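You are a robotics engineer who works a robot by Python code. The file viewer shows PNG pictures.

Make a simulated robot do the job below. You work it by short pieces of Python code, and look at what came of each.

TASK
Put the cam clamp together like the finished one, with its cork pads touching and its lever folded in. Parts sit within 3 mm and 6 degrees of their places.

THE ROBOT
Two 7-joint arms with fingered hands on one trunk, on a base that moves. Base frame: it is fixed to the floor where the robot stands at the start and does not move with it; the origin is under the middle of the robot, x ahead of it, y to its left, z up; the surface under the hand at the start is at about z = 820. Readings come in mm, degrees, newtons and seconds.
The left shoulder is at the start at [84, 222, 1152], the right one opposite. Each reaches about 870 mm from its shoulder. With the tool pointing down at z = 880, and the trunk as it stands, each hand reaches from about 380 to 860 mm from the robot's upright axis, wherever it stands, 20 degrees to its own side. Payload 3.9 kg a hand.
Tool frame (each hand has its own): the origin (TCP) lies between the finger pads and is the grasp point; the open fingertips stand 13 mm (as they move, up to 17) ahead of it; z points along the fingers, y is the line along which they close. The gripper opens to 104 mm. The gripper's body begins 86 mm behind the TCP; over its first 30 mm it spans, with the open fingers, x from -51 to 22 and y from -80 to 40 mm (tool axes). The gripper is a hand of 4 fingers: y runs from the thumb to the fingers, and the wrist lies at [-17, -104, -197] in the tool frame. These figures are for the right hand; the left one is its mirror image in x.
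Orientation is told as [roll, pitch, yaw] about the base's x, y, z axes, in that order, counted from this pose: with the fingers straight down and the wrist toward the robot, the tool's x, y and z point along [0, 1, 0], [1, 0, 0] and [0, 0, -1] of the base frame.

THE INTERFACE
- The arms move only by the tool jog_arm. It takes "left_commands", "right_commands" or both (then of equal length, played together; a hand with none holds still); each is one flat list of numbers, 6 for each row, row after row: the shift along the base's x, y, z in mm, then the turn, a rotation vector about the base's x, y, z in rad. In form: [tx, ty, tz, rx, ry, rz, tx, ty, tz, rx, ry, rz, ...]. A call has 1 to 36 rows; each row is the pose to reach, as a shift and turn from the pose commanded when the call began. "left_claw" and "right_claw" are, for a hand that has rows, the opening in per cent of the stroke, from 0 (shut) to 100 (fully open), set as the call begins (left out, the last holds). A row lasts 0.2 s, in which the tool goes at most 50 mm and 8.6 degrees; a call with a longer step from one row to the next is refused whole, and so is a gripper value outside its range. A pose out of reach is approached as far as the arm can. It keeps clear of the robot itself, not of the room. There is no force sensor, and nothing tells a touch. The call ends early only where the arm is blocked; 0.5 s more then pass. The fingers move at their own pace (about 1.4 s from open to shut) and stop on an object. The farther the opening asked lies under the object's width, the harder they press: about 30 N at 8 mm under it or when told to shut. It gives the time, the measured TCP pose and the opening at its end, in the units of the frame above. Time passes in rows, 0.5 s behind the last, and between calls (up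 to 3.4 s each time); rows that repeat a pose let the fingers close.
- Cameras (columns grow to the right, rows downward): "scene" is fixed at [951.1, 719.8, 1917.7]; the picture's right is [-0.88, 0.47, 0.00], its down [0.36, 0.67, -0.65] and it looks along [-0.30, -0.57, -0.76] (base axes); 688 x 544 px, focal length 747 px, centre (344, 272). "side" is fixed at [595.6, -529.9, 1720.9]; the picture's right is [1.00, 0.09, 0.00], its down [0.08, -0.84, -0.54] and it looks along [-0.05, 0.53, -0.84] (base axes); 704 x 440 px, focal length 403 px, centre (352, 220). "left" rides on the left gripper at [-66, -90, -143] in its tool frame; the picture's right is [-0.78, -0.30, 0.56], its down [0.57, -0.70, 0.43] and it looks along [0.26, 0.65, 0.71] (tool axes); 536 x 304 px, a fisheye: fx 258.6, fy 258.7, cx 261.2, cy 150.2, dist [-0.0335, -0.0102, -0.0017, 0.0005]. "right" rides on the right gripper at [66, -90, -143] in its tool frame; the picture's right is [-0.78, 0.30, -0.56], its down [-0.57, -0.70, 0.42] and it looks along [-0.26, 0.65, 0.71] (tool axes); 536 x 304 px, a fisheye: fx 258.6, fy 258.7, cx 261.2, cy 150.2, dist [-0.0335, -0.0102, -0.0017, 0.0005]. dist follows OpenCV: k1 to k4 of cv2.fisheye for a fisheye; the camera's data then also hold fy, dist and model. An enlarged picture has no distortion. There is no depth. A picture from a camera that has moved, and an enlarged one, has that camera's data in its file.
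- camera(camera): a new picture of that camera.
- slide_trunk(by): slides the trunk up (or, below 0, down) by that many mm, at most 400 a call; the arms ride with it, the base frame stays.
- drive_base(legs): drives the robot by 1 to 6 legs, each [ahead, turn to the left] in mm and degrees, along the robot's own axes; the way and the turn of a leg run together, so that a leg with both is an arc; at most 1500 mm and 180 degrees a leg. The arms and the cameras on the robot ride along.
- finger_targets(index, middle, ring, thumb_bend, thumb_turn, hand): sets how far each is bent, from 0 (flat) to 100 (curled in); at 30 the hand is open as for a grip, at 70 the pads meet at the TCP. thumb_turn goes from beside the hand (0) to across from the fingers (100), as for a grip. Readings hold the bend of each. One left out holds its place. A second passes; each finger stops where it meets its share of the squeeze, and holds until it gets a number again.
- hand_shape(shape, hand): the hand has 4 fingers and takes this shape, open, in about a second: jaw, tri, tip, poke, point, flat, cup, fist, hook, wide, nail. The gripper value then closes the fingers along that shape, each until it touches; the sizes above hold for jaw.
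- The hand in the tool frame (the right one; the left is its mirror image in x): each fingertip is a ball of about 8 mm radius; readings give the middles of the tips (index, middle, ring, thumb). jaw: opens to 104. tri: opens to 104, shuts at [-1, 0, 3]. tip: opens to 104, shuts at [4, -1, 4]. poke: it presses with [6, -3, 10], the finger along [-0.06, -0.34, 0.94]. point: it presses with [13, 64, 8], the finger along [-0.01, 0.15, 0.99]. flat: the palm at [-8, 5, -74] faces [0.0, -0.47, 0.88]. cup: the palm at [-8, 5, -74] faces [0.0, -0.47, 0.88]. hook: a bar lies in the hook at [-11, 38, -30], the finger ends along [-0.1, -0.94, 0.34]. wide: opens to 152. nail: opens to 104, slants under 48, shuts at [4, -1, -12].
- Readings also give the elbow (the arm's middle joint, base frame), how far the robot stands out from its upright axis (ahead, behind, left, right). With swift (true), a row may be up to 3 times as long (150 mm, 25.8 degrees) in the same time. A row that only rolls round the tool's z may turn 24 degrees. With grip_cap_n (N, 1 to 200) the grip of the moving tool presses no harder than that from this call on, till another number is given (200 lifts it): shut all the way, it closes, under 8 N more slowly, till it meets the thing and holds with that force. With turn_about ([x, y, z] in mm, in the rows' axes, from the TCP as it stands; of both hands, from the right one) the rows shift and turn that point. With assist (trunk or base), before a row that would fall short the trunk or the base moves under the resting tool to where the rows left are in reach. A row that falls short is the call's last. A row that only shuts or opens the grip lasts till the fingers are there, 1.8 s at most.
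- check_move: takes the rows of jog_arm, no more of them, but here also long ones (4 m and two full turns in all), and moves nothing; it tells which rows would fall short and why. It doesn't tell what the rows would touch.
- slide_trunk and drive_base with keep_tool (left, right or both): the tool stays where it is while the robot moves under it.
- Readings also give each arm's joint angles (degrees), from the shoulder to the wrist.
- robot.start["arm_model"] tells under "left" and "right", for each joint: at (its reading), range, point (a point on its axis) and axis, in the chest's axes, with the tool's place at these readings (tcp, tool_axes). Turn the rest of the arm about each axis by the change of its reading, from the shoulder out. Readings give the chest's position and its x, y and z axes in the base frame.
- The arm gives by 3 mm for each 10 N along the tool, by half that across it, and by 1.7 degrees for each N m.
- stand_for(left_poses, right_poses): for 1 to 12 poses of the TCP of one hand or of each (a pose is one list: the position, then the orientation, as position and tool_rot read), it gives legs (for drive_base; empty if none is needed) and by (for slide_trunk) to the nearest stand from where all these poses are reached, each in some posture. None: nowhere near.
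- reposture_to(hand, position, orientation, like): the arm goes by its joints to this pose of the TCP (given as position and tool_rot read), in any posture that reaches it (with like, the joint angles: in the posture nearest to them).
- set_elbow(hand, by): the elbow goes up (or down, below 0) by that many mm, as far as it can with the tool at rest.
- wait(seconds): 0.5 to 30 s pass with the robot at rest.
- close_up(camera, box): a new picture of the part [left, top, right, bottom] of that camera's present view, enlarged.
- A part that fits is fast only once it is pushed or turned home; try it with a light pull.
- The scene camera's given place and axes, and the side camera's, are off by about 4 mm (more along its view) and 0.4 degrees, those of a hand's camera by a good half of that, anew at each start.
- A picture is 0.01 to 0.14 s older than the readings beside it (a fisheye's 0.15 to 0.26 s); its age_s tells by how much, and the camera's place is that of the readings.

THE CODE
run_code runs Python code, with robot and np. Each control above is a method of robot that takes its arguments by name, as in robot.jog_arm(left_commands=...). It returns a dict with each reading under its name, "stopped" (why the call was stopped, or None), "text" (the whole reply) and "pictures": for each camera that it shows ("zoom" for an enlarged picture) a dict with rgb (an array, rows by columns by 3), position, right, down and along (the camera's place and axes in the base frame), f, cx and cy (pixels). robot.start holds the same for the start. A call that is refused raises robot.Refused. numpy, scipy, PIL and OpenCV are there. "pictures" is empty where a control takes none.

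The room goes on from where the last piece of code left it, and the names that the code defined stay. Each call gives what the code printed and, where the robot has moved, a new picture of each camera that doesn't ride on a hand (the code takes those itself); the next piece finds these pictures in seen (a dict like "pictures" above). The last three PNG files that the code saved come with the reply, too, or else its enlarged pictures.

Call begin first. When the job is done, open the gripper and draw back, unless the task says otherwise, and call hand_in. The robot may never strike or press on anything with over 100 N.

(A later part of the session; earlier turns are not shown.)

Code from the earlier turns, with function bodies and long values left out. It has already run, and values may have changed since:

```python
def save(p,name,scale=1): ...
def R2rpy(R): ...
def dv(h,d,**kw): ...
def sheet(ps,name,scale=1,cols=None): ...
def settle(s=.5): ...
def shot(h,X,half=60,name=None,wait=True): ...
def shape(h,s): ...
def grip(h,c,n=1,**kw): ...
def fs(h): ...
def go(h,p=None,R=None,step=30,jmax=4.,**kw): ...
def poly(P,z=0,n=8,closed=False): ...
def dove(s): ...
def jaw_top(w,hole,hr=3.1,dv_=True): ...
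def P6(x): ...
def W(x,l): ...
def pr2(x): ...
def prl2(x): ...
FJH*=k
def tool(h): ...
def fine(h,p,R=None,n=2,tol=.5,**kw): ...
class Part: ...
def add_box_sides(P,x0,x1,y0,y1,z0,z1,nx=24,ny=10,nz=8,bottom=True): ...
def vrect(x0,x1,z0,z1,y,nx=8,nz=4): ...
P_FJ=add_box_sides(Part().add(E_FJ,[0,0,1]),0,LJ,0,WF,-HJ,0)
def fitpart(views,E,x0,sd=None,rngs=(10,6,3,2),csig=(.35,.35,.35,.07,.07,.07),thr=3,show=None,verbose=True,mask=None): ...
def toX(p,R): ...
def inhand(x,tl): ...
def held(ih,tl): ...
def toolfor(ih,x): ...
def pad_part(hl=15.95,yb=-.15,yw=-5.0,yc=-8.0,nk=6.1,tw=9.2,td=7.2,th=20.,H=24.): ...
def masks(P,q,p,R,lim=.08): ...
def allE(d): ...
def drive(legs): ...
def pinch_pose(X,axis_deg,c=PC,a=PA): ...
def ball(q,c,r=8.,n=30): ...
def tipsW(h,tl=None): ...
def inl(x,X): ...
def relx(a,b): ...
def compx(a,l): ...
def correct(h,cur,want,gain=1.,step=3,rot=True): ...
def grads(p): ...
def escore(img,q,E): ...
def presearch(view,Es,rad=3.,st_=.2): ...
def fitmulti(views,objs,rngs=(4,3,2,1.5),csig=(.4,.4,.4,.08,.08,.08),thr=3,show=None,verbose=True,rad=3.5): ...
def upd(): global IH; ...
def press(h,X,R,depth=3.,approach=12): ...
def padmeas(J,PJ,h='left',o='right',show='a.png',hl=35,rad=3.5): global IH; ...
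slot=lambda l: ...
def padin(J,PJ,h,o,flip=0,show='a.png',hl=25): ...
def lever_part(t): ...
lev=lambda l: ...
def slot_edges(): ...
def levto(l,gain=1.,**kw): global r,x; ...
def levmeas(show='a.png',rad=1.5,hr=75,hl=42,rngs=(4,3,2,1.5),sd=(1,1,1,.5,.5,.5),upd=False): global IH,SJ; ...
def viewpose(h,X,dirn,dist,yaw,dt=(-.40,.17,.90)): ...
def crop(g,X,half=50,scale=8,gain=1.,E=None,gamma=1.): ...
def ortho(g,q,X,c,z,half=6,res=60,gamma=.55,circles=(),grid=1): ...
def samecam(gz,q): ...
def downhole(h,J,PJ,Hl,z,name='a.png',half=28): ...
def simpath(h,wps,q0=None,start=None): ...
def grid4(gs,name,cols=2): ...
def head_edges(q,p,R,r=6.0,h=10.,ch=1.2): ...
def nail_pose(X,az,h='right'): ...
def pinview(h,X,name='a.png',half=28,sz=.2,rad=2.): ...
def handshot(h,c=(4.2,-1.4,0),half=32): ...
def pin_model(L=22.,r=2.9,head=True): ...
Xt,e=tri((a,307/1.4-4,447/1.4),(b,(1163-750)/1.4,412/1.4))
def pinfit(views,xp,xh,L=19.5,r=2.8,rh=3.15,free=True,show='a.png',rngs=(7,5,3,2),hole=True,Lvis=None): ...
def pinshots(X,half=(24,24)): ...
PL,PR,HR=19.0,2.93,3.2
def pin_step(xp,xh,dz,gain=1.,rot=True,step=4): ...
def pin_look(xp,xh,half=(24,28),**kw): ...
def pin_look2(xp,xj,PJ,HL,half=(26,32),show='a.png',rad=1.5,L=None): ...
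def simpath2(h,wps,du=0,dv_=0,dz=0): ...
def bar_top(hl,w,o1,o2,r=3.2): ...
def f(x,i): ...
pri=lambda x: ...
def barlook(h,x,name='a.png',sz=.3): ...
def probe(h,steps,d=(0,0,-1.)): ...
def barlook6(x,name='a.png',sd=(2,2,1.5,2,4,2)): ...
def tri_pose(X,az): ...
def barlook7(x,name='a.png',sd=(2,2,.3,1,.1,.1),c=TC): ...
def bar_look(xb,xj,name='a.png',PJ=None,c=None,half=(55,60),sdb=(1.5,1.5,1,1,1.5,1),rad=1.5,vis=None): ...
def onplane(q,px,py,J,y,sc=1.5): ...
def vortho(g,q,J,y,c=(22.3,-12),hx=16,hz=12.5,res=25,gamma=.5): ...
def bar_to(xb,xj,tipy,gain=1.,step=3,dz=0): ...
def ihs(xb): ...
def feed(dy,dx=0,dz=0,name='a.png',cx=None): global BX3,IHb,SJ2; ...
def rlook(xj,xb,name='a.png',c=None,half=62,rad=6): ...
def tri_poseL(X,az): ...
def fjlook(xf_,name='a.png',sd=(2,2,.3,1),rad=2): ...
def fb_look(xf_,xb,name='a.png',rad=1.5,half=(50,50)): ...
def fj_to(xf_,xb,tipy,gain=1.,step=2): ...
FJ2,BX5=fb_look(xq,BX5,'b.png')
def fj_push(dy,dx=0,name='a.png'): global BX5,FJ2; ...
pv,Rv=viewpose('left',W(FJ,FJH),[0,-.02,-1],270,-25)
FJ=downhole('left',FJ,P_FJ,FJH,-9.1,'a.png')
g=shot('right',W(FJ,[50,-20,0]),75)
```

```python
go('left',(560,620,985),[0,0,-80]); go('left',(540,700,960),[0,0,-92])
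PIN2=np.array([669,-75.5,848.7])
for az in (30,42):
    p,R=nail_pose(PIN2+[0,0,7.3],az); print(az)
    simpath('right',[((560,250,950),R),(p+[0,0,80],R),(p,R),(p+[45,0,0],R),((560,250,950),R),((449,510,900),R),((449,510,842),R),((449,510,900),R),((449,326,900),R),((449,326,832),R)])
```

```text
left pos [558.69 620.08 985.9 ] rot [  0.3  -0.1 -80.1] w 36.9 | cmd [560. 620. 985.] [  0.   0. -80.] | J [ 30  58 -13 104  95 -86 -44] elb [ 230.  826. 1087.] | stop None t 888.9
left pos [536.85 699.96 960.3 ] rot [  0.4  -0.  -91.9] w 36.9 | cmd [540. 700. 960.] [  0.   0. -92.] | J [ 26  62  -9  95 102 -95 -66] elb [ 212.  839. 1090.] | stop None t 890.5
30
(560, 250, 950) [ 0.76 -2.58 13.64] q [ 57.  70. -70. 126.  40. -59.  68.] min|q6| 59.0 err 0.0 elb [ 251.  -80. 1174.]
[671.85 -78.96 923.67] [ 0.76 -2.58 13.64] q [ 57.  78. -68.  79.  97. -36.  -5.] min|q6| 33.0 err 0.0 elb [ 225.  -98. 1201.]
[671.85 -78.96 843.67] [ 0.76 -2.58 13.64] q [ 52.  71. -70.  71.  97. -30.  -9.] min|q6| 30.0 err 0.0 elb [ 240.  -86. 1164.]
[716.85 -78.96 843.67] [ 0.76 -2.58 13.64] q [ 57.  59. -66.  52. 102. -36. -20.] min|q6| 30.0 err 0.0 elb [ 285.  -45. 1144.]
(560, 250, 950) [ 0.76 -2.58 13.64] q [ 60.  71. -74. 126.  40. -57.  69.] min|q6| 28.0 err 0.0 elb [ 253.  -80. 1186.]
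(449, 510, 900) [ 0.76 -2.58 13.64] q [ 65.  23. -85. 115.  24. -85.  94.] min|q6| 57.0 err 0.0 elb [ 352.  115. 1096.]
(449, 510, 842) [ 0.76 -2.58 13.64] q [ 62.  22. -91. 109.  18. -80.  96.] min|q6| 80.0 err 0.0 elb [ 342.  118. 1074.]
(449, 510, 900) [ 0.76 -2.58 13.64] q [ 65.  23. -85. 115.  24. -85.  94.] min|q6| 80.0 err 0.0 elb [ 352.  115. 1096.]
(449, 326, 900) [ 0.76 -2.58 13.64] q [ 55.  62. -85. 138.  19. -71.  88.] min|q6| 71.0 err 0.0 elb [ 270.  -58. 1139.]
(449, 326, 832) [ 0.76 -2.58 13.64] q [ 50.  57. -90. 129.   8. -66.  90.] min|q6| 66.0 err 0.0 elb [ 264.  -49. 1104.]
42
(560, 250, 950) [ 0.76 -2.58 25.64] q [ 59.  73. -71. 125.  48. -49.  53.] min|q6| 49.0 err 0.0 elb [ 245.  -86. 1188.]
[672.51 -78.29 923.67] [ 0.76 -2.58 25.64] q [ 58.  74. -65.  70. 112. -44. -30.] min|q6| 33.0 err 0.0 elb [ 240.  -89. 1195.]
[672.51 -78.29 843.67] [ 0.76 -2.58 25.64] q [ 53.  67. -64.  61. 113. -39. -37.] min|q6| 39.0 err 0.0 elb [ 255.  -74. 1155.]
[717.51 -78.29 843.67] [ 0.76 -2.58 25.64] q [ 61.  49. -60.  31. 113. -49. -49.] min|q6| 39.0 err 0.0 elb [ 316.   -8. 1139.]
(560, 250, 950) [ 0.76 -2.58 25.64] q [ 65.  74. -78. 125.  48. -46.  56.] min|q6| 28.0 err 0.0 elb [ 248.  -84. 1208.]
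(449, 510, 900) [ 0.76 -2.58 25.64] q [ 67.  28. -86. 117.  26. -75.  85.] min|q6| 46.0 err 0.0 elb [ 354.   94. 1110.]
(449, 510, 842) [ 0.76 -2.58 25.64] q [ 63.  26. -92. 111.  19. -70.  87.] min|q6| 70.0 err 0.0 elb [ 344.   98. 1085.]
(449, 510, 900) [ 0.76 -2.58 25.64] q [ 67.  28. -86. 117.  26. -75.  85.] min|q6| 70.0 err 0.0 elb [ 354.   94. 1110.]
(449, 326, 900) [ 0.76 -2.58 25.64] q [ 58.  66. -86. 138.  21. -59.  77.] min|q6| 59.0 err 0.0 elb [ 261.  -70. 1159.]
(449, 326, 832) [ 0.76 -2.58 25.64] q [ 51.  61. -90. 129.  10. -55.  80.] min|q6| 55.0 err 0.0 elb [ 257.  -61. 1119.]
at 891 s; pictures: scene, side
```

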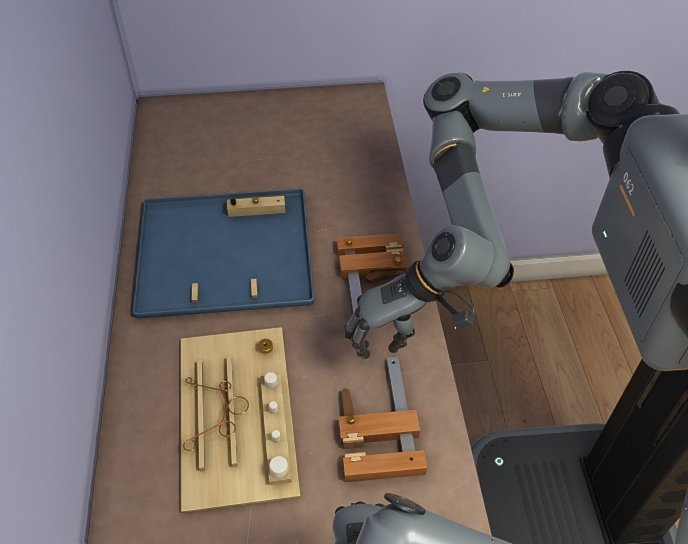

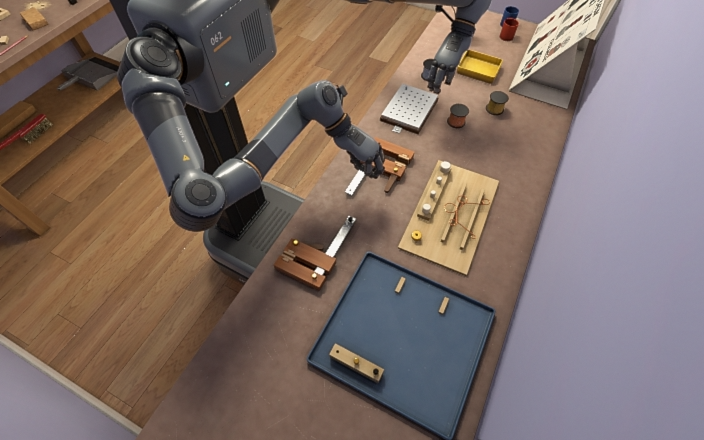

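```python
p,Rn=nail_pose(PIN2+[0,0,7.3],42)
go('right',(560,250,950),Rn); shape('right','nail'); grip('right',18,n=5,grip_cap_n=5); fs('right')
go('right',p+[40,30,70],Rn); v1=shot('right',PIN2+[0,0,4],30)
go('right',p+[0,0,45],Rn); v2=shot('right',PIN2+[0,0,4],30)
fine('right',p+[0,0,18],Rn,step=8); v3=shot('right',PIN2+[0,0,4],30)
x,=fitmulti([v1,v2,v3],[(head_edges,[*PIN2,0],[3,3,.3,.01])],rngs=(8,5,3,2),show='a.png',rad=3); print(x)
```

```text
right pos [560.55 251.08 951.2 ] rot [ 0.7 -2.5 25.9] w 30.2 | cmd [560. 250. 950.] [ 0.76 -2.58 25.64] | J [ 59  73 -72 125  48 -49  53] elb [ 242.  -83. 1189.] | stop None t 893.9
right nail w 18.4 bend [72.0, 93.0, 95.0, 50.0, 100.0] tips [[9.3, 16.8, -12.6], [-11.0, -4.1, -45.6], [-29.4, -7.6, -54.1], [1.1, -18.0, -13.3]]
right pos [711.66 -48.05 913.9 ] rot [ 0.9 -2.6 25.9] w 18.5 | cmd [712.51 -48.29 913.67] [ 0.76 -2.58 25.64] | J [ 59  64 -61  59 106 -46 -29] elb [ 277.  -59. 1176.] | stop None t 905.1
right pos [671.12 -77.54 888.8 ] rot [ 0.8 -2.7 25.6] w 18.5 | cmd [672.51 -78.29 888.67] [ 0.76 -2.58 25.64] | J [ 52  70 -59  66 108 -43 -32] elb [ 241.  -87. 1169.] | stop None t 906.7
right at [672.34 -78.39 861.61] [ 0.85 -2.59 25.76] want [672.51 -78.29 861.67]
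 inliers [['29/38'], ['23/38'], ['18/38']]
[669.34 -74.45 848.8    0.  ]
at 910 s; pictures: scene, side, a.png
```

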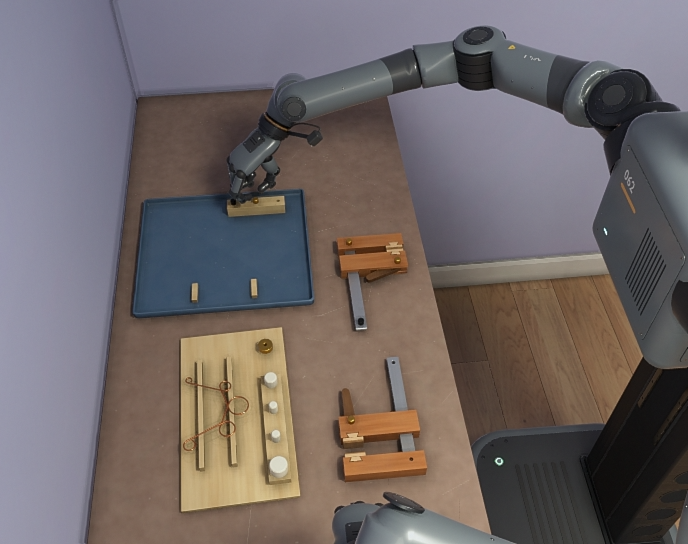

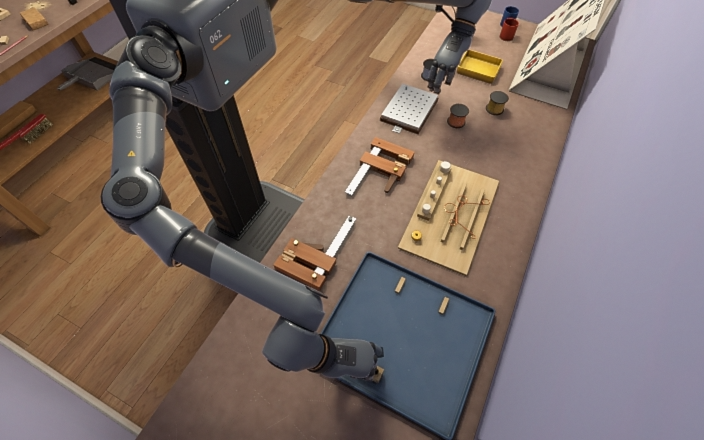

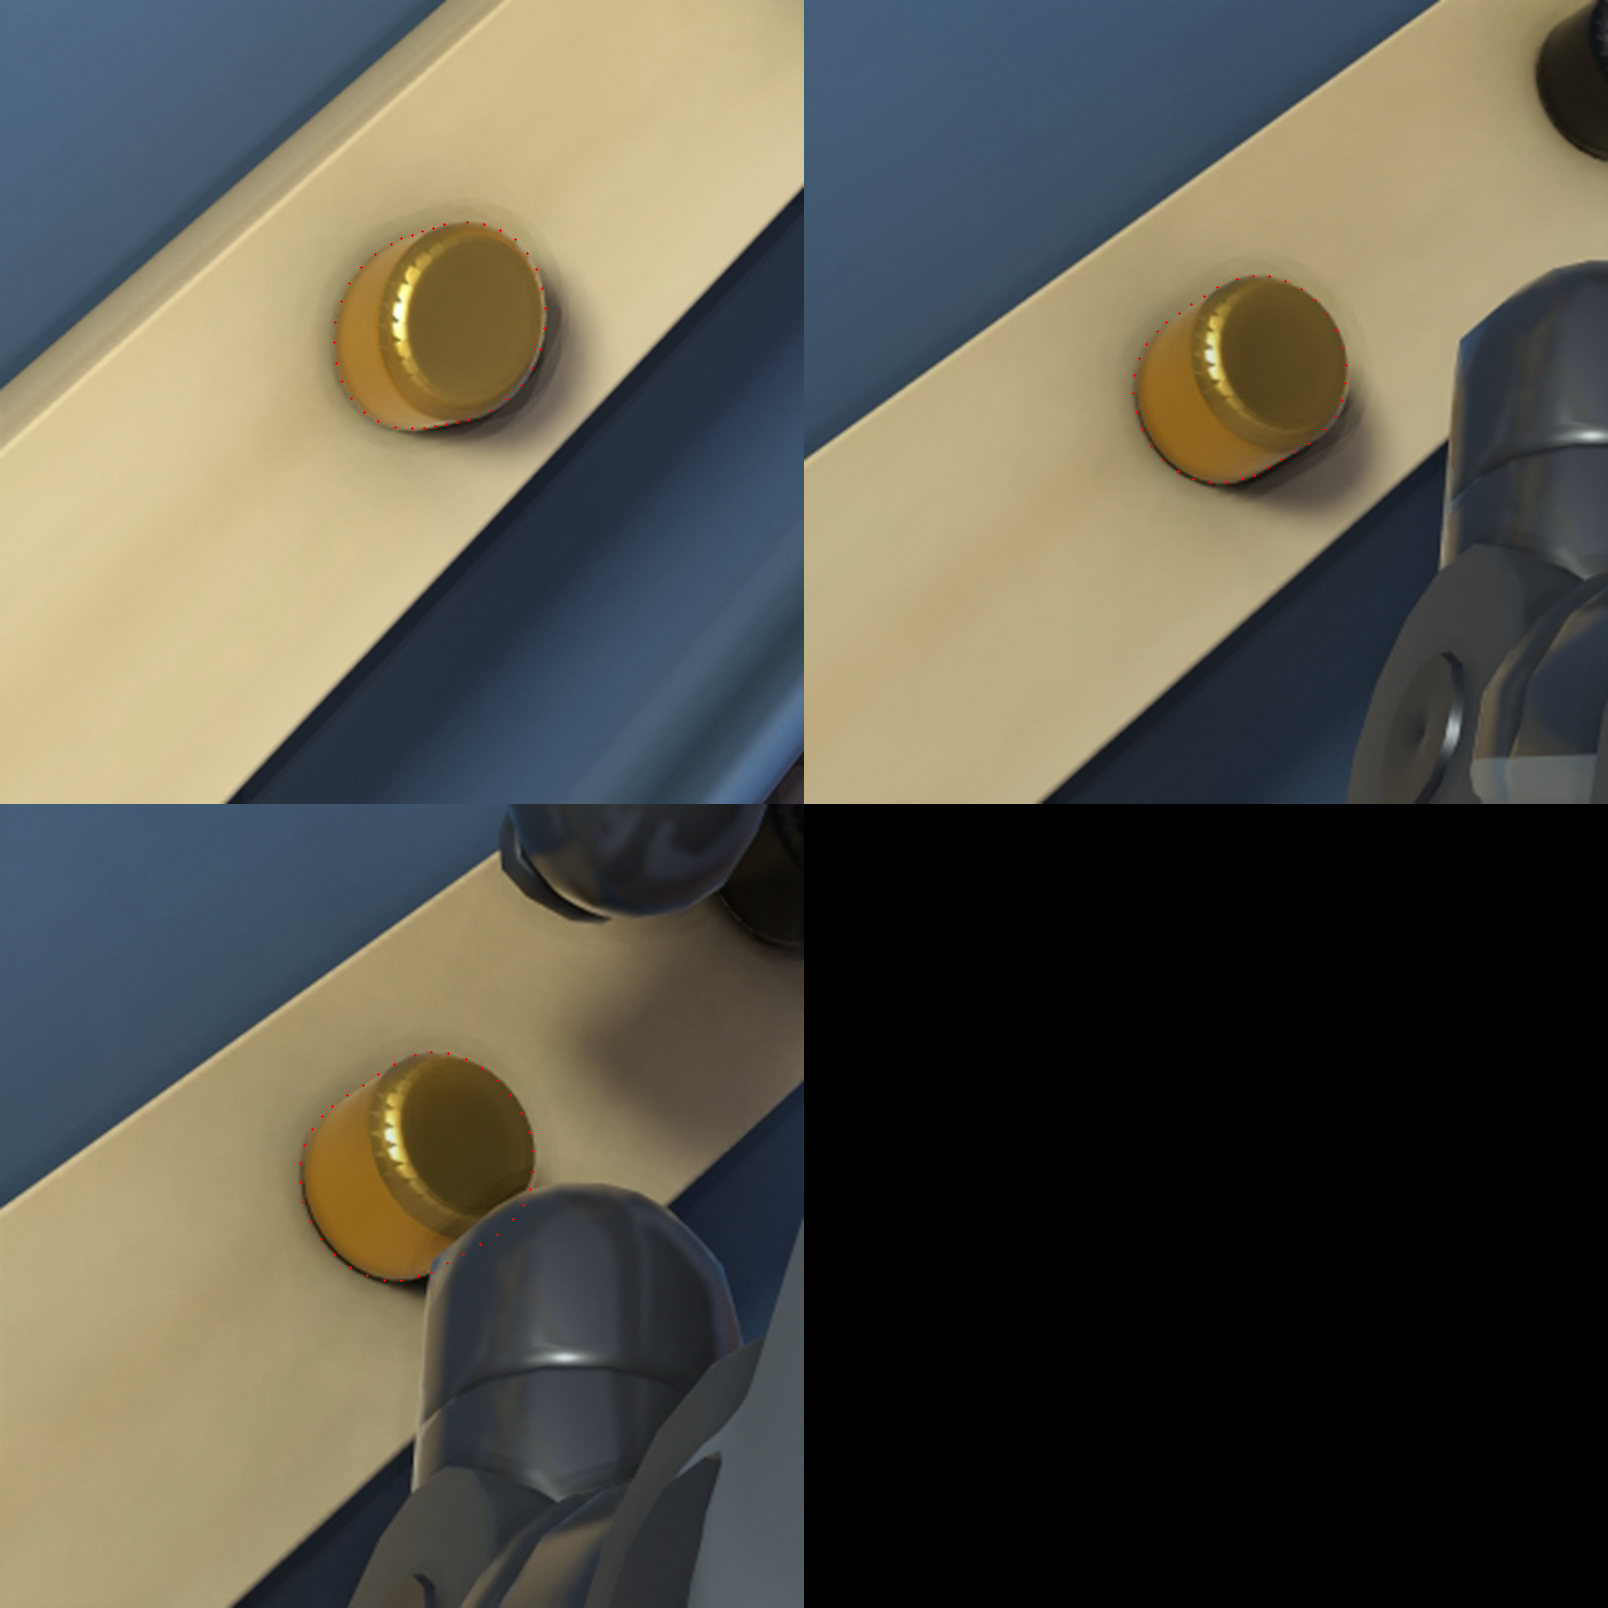

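```python
def descend_on_pin(X,top=848.7,name='a.png'):
    x,mid=pinview('right',X,name)
    dv('right',[x[0]-mid[0],x[1]-mid[1],top+13.5-mid[2]],step=3,quiet=True); x,mid=pinview('right',x[:3],name)
    dv('right',[(x[0]-mid[0])*.7,(x[1]-mid[1])*.7,top+9.3-mid[2]],step=1.5,quiet=True); x,mid=pinview('right',x[:3],name)
    dv('right',[(x[0]-mid[0])*.6,(x[1]-mid[1])*.6,top+7.0-mid[2]],step=1,quiet=True); x,mid=pinview('right',x[:3],name); fs('right'); return x,mid
x,mid=descend_on_pin(x[:3])
```

```text
inliers [['18/38']]
pin [669.75 -74.82 848.88   0.  ] pinch centre [668.91 -75.46 874.06] diff [-0.84 -0.63 25.19] tips [683.05 -62.97 875.21] [655.29 -85.49 874.21]
 inliers [['17/38']]
pin [668.73 -74.72 849.    -0.  ] pinch centre [668.64 -75.23 862.33] diff [-0.1  -0.51 13.34] tips [682.78 -62.75 863.49] [655.01 -85.26 862.47]
 inliers [['15/38']]
pin [669.29 -73.81 849.05   0.  ] pinch centre [669.2  -73.84 858.12] diff [-0.09 -0.03  9.07] tips [683.35 -61.36 859.29] [655.58 -83.86 858.26]
 inliers [['22/38']]
pin [668.85 -74.12 849.28   0.  ] pinch centre [669.64 -74.19 856.02] diff [ 0.79 -0.07  6.74] tips [683.8  -61.72 857.18] [656.01 -84.21 856.17]
right nail w 19.3 bend [72.0, 93.0, 95.0, 50.0, 100.0] tips [[9.3, 16.8, -12.6], [-11.0, -4.1, -45.6], [-29.4, -7.6, -54.1], [1.1, -18.0, -13.3]]
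at 914 s; pictures: scene, side, a.png
```

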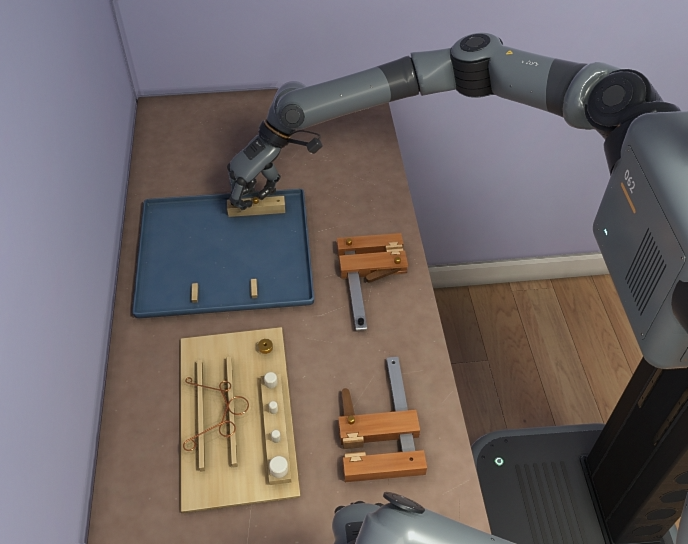

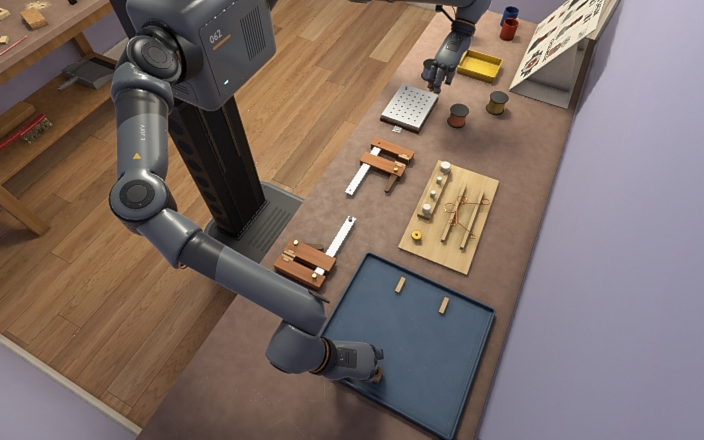

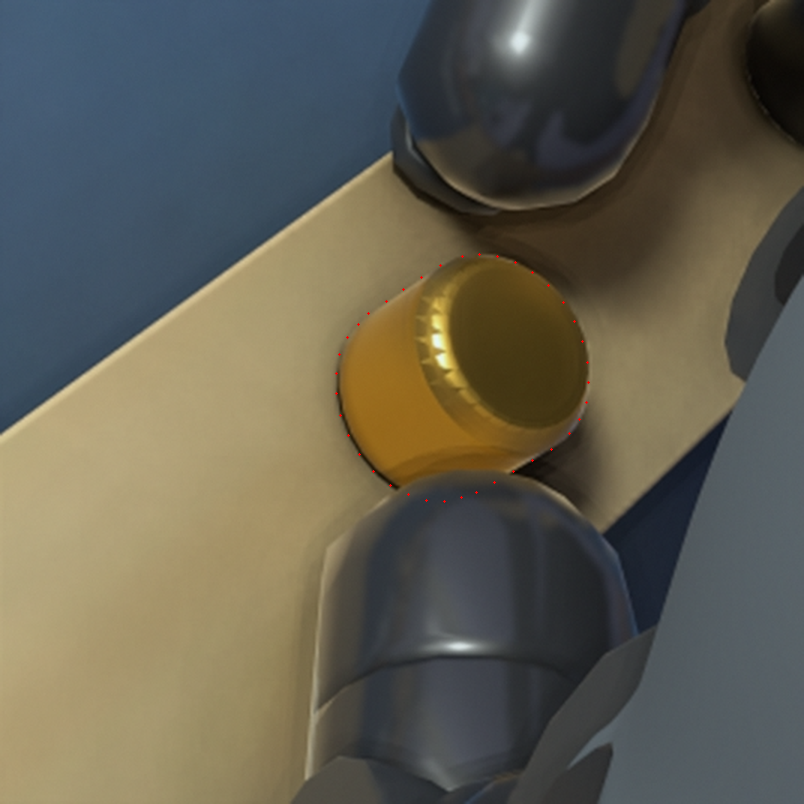

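```python
grip('right',0,n=4,grip_cap_n=5); fs('right'); x,mid=pinview('right',x[:3],'a.png')
IHp=inhand([*x[:3],0,0,0],tool('right'))
dv('right',[0,0,12],step=2); a=handshot('right'); dv('right',[0,0,16],step=2); dv('right',[0,0,40],step=8); b=handshot('right'); fs('right'); sheet([a,b],'b.png',1.4)
```

```text
right nail w 6.6 bend [75.0, 99.0, 100.0, 50.0, 100.0] tips [[8.0, 9.9, -12.1], [-10.5, -3.1, -53.5], [-29.7, -6.7, -61.0], [1.0, -13.6, -12.8]]
 inliers [['17/38']]
pin [669.76 -74.87 849.24   0.  ] pinch centre [669.88 -74.21 856.69] diff [0.11 0.67 7.44] tips [678.41 -65.88 857.01] [660.27 -82.39 856.53]
right pos [672.52 -74.91 855.7 ] rot [ 0.9 -2.6 25.7] w 6.6 | cmd [672.94 -76.68 854.56] [ 0.76 -2.58 25.64] | J [ 50  66 -58  62 108 -42 -34] elb [ 248.  -77. 1152.] | stop None t 918.2
right pos [673.49 -77.   871.6 ] rot [ 0.8 -2.6 25.7] w 6.6 | cmd [672.94 -76.68 870.56] [ 0.76 -2.58 25.64] | J [ 53  68 -61  64 110 -42 -33] elb [ 249.  -80. 1164.] | stop None t 920.6
right pos [673.84 -76.53 912.6 ] rot [ 0.8 -2.6 25.7] w 6.6 | cmd [672.94 -76.68 910.56] [ 0.76 -2.58 25.64] | J [ 54  72 -60  69 108 -44 -29] elb [ 242.  -90. 1182.] | stop None t 922.2
right nail w 6.5 bend [75.0, 100.0, 100.0, 50.0, 100.0] tips [[8.0, 9.9, -12.1], [-10.8, -3.2, -55.8], [-29.9, -5.7, -63.2], [-0.9, -14.3, -13.6]]
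at 923 s; pictures: scene, side, a.png, b.png
```

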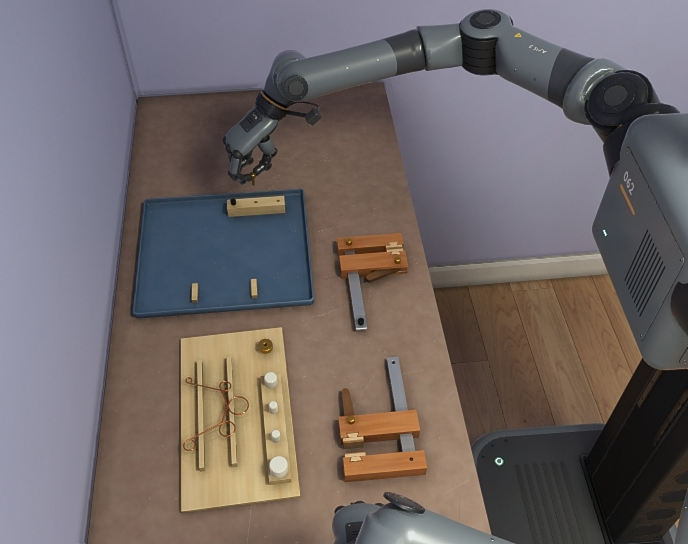

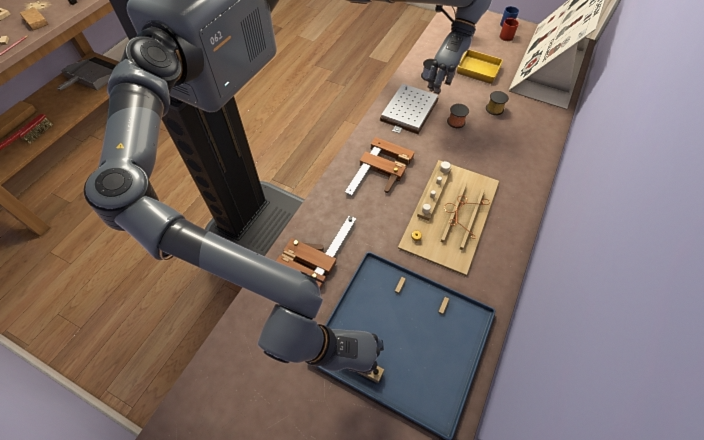

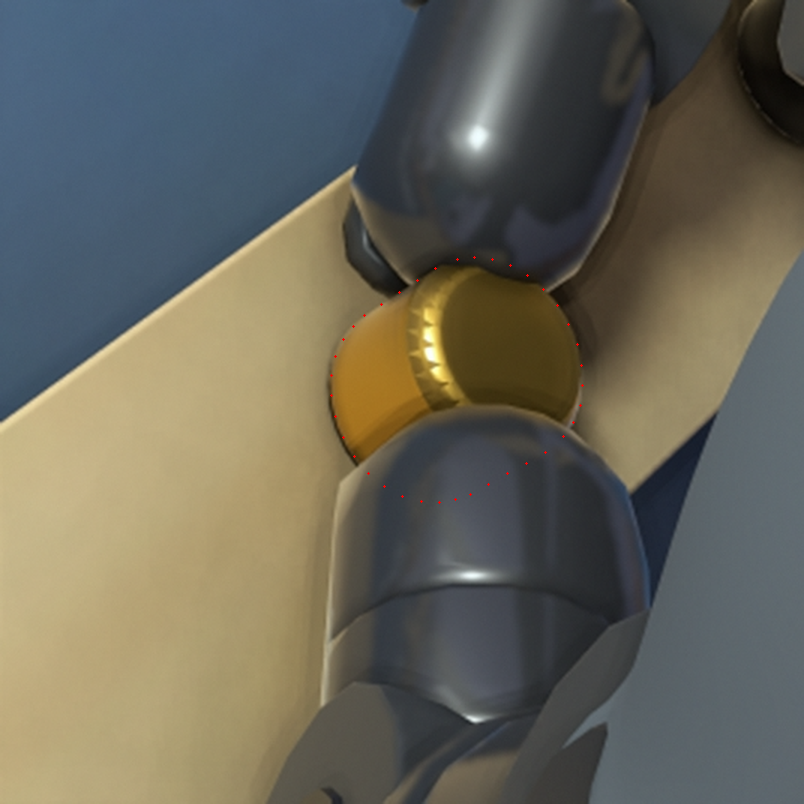

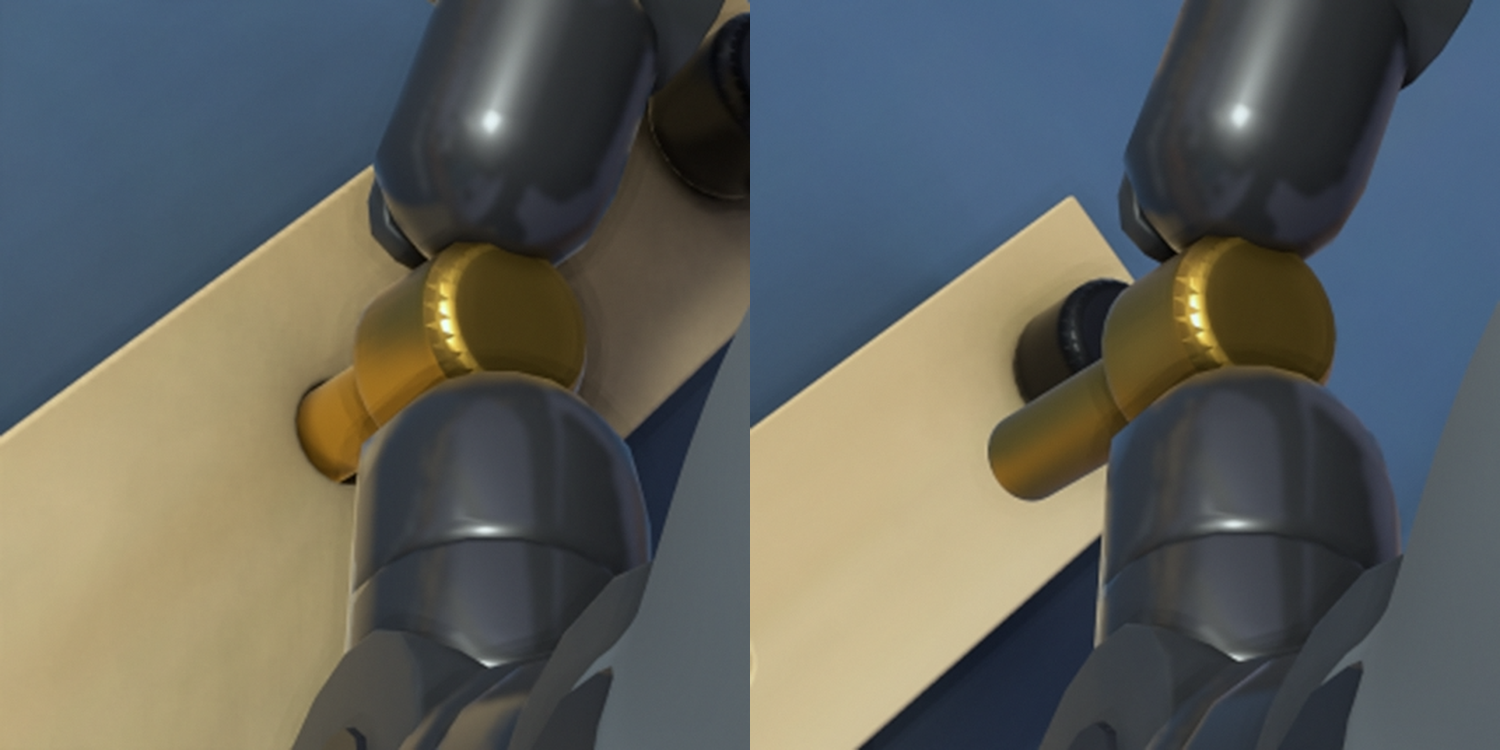

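```python
go('right',(600,150,950),Rn); go('right',(500,430,930),Rn); go('left',(500,700,940),[0,0,-92])
H2=W(FJ,FJH); p,_=toolfor(IHp,[H2[0],H2[1],H2[2]+19+18,0,0,0]); print(H2,p)
go('right',p+[0,0,30],Rn,step=15); fine('right',p,Rn,step=8); settle()
xq=held(IHp,tool('right')); print(xq)
xp,xj,xh=pin_look2(xq,FJ,P_FJ,np.array(FJH),half=(32,40),rad=2.5)
```

```text
right pos [600.04 151.63 950.6 ] rot [ 0.8 -2.6 25.7] w 6.4 | cmd [600. 150. 950.] [ 0.76 -2.58 25.64] | J [ 57  80 -68 116  64 -40  34] elb [ 217. -106. 1209.] | stop None t 926.9
right pos [500.24 429.22 931.8 ] rot [ 0.8 -2.6 25.7] w 6.1 | cmd [500. 430. 930.] [ 0.76 -2.58 25.64] | J [ 60  42 -76 122  30 -71  71] elb [ 324.   21. 1116.] | stop None t 930.4
left pos [497.91 699.23 940.4 ] rot [  0.4   0.1 -91.8] w 36.9 | cmd [500. 700. 940.] [  0.   0. -92.] | J [ 16  64  -5 104 103 -92 -66] elb [ 170.  853. 1089.] | stop None t 931.3
[445.14 513.85 844.66] [448.77 511.74 876.77]
right pos [447.83 511.7  907.7 ] rot [ 0.7 -2.6 25.8] w 6.1 | cmd [448.77 511.74 906.77] [ 0.76 -2.58 25.64] | J [ 61  26 -82 116  23 -78  79] elb [ 340.   96. 1085.] | stop None t 933.2
right at [447.88 511.87 876.09] [ 0.87 -2.68 25.74] want [448.77 511.74 876.77]
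[444.24 513.96 880.98   0.04   0.08  -0.02]
 inliers [['38/61', '30/70'], ['106/107', '44/70']]
jaw [422.7  501.2  844.65  -0.24] pin [444.85 513.51 879.54   0.04   0.95   0.06] tip-hole [ 0.03 -0.34 15.9 ] head-hole [ 0.05 -0.66 34.89]
at 937 s; pictures: scene, side, a.png
```

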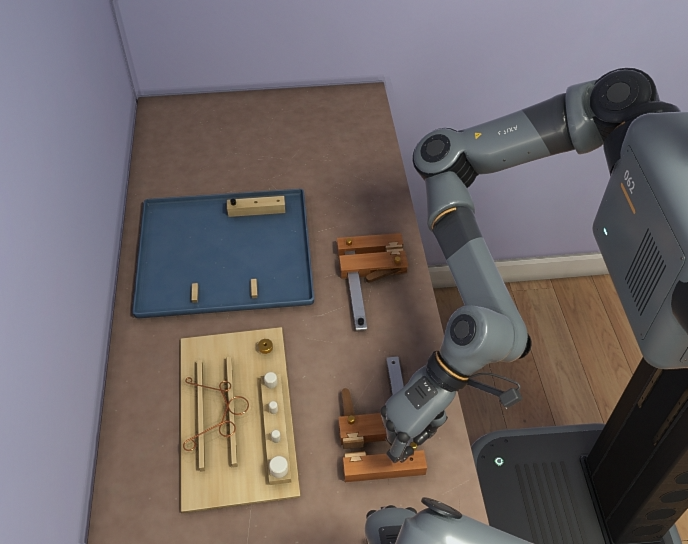

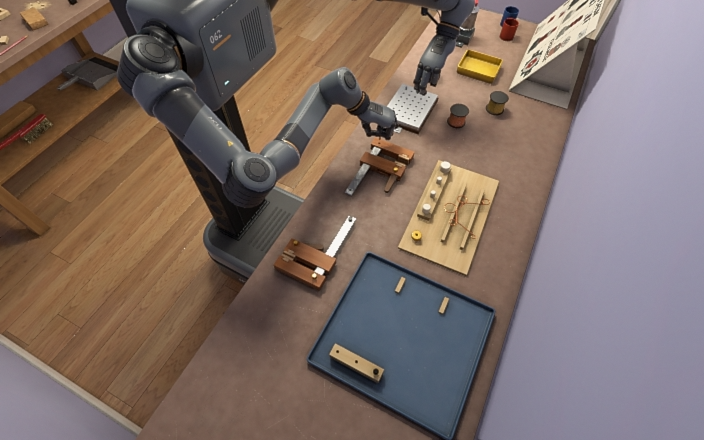

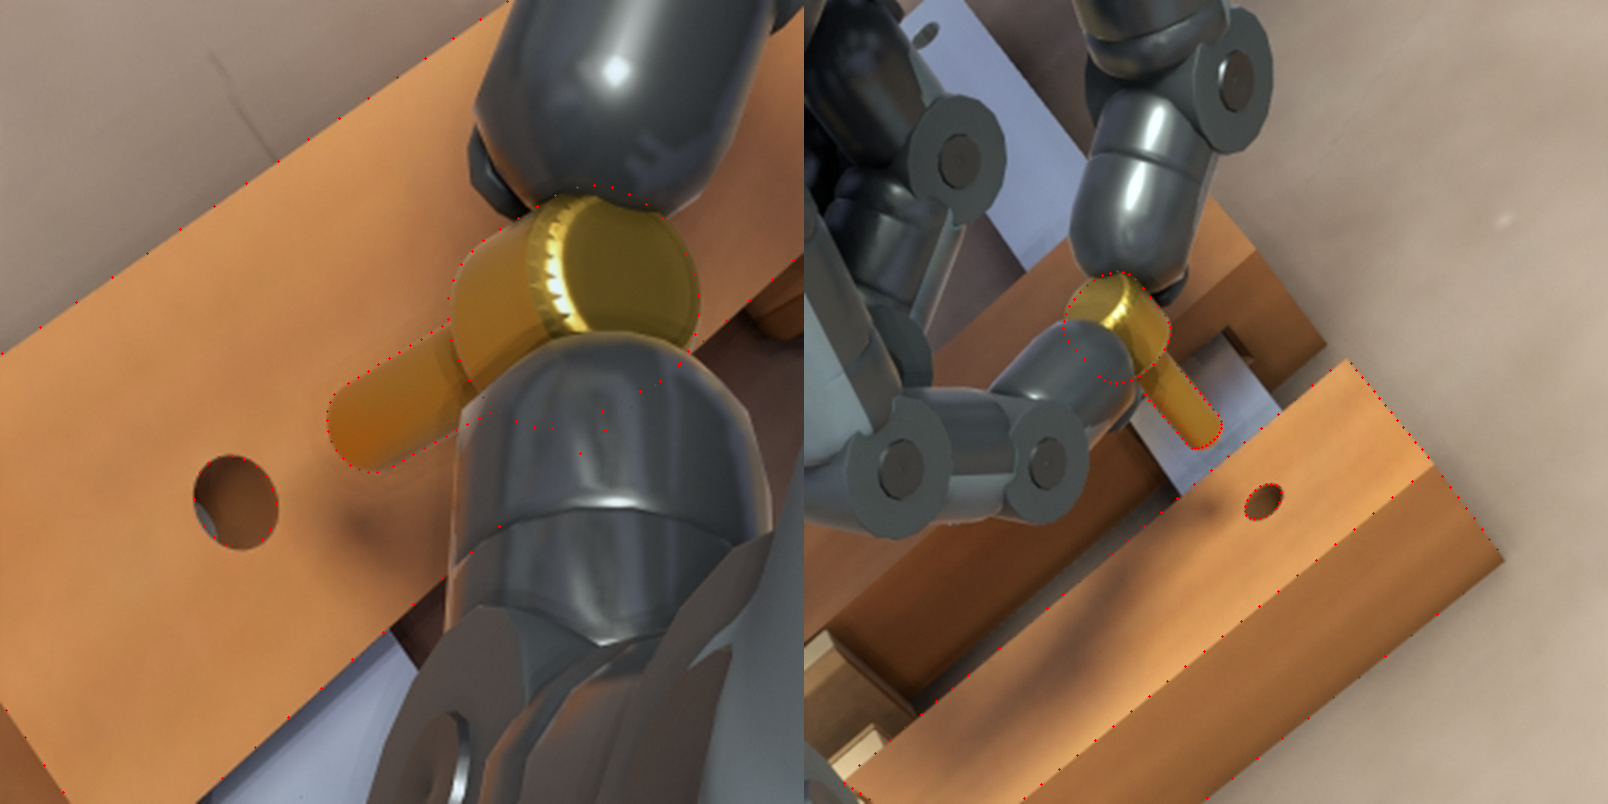

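```python
HF=np.array(FJH)
xq=pin_step(xp,xh,4.); xp,xj,xh=pin_look2(xq,xj,P_FJ,HF,half=(30,36))
for it in range(4):
    xq=pin_step(xp,xh,1.8,gain=.7,rot=False,step=1); xp,xj,xh=pin_look2(xq,xj,P_FJ,HF,half=(30,36))
    e=W(xp,[0,0,-PL])-xh
    if np.linalg.norm(e[:2])<.5: break
else: raise SystemExit
IHp=inhand(xp,tool('right')); dv('right',[-e[0]*.5,-e[1]*.5,-e[2]-5],step=1); settle(); xq=held(IHp,tool('right')); print(xq)
xp,xj,xh=pin_look2(xq,xj,P_FJ,HF,half=(30,36),show='b.png')
```

```text
inliers [['35/61', '42/70'], ['94/101', '36/70']]
jaw [423.64 501.51 844.57  -0.26] pin [445.62 514.97 868.16   0.1   -0.07   0.47] tip-hole [-0.27  0.48  4.58] head-hole [-0.11  0.5  23.58]
 inliers [['37/60', '36/70'], ['91/103', '37/70']]
jaw [423.14 500.68 844.52  -0.2 ] pin [445.58 512.55 864.     0.13  -0.05   0.6 ] tip-hole [ 0.16 -1.12  0.48] head-hole [ 0.36 -1.11 19.48]
 inliers [['42/63', '37/70'], ['90/101', '40/70']]
jaw [423.67 500.97 844.57  -0.22] pin [444.36 513.23 865.61   0.11  -0.05   0.56] tip-hole [-1.59 -0.73  2.04] head-hole [-1.4  -0.71 21.04]
 inliers [['36/61', '33/70'], ['95/104', '45/70']]
jaw [423.42 501.4  844.63  -0.22] pin [445.19 513.64 865.66   0.11  -1.85   2.23] tip-hole [-1.05 -1.35  2.05] head-hole [-0.31 -0.73 21.02]
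 inliers [['32/61', '39/70'], ['88/102', '39/70']]
jaw [424.01 501.61 844.45  -0.22] pin [447.49 515.47 865.09   0.12  -2.85   2.67] tip-hole [ 0.51 -0.06  1.68] head-hole [ 1.39  0.89 20.64]
Traceback (most recent call last):
  File "code164", line 7, in <module>
    else: raise SystemExit
          ^^^^^^^^^^^^^^^^
SystemExit
at 946 s; pictures: scene, side, a.png
```

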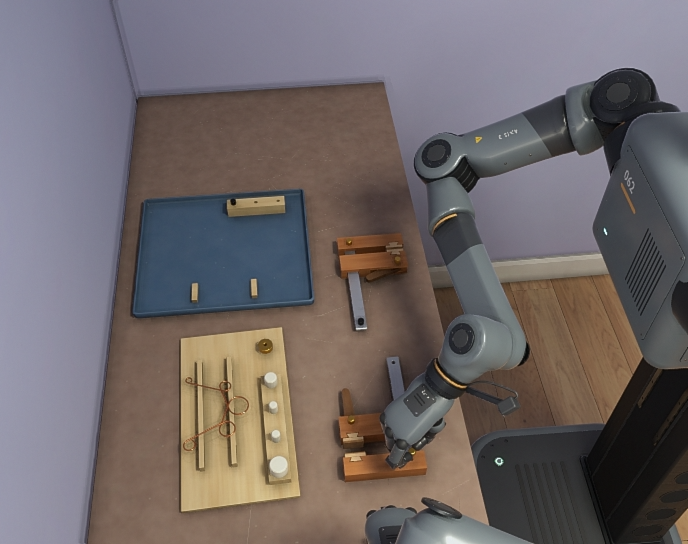

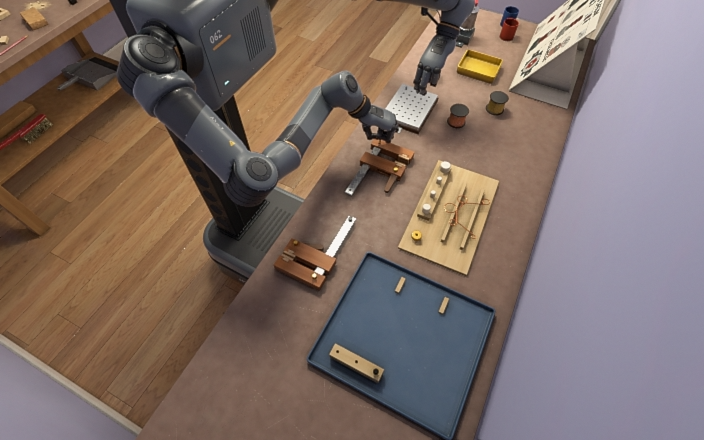

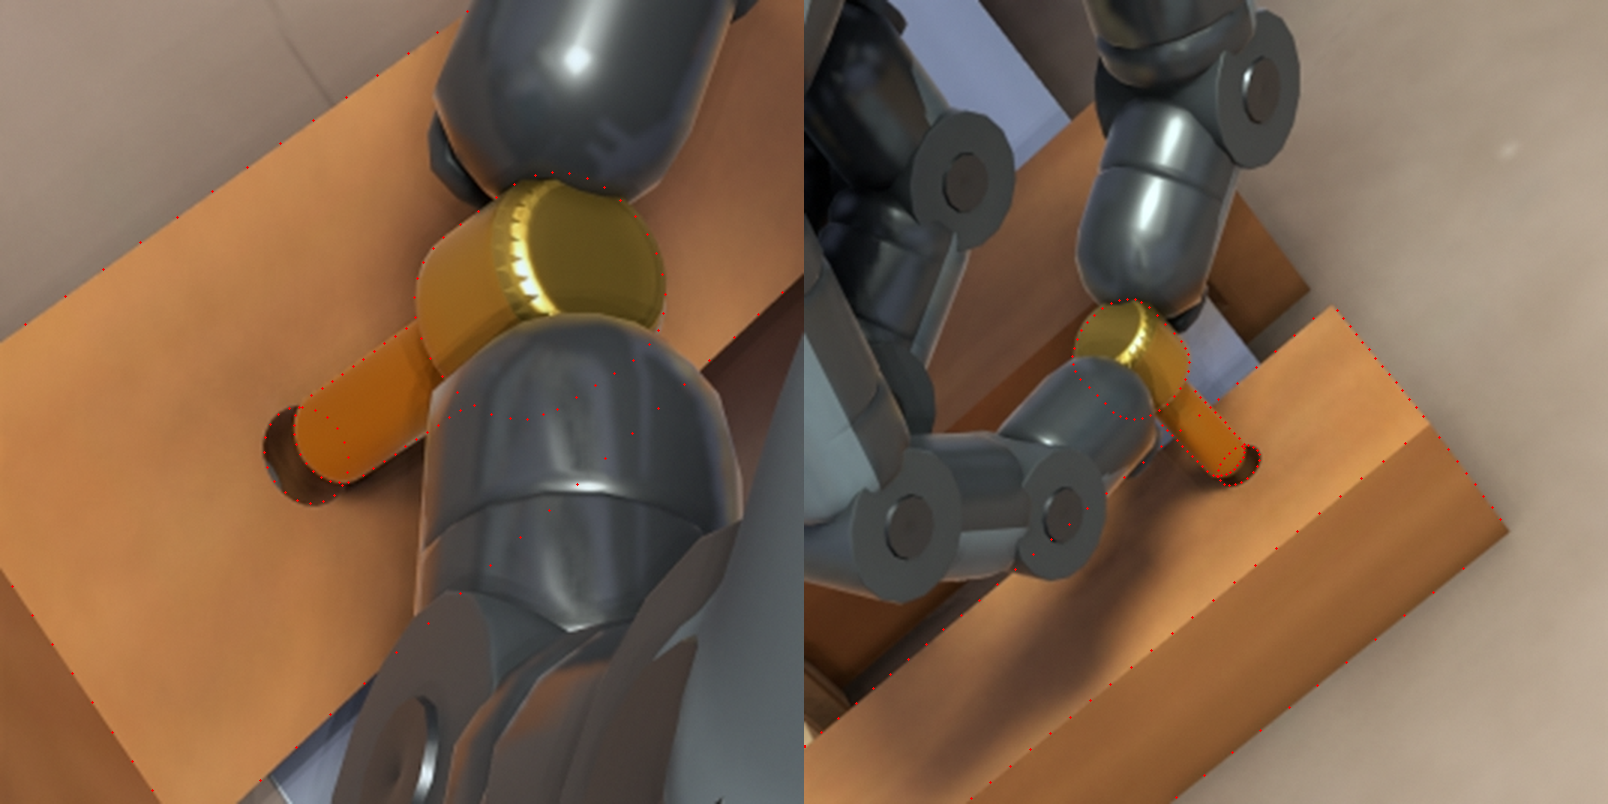

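```python
xq=pin_step(xp,xh,1.2,gain=1.,rot=True,step=.7); xp,xj,xh=pin_look2(xq,xj,P_FJ,HF,half=(30,36))
e=W(xp,[0,0,-PL])-xh
if np.linalg.norm(e[:2])<1.0:
    IHp=inhand(xp,tool('right')); dv('right',[-e[0]*.4,-e[1]*.4,-e[2]-3.5],step=1); settle(); xq=held(IHp,tool('right')); print(xq)
    xp,xj,xh=pin_look2(xq,xj,P_FJ,HF,half=(30,36),show='b.png')
```

```text
inliers [['33/61', '39/70'], ['95/104', '40/70']]
jaw [423.43 501.09 844.68  -0.23] pin [445.9  513.33 865.73   0.11   0.    -0.19] tip-hole [ 0.45 -0.73  2.05] head-hole [ 0.39 -0.73 21.05]
right pos [450.79 512.38 856.6 ] rot [ 1.2 -5.8 25.7] w 5.8 | cmd [449.26 512.18 856.15] [ 1.3  -5.85 25.35] | J [ 56  26 -87 111  12 -72  83] elb [ 326.   90. 1062.] | stop None t 948.8
[445.65 514.3  859.26   0.19  -0.02  -0.15]
 inliers [['31/62', '24/70'], ['84/103', '33/70']]
jaw [423.51 501.74 844.51  -0.52] pin [445.   514.71 861.38   0.19  -0.56  -3.6 ] tip-hole [ 0.54 -0.07 -2.09] head-hole [-0.66  0.11 16.87]
at 950 s; pictures: scene, side, a.png, b.png
```

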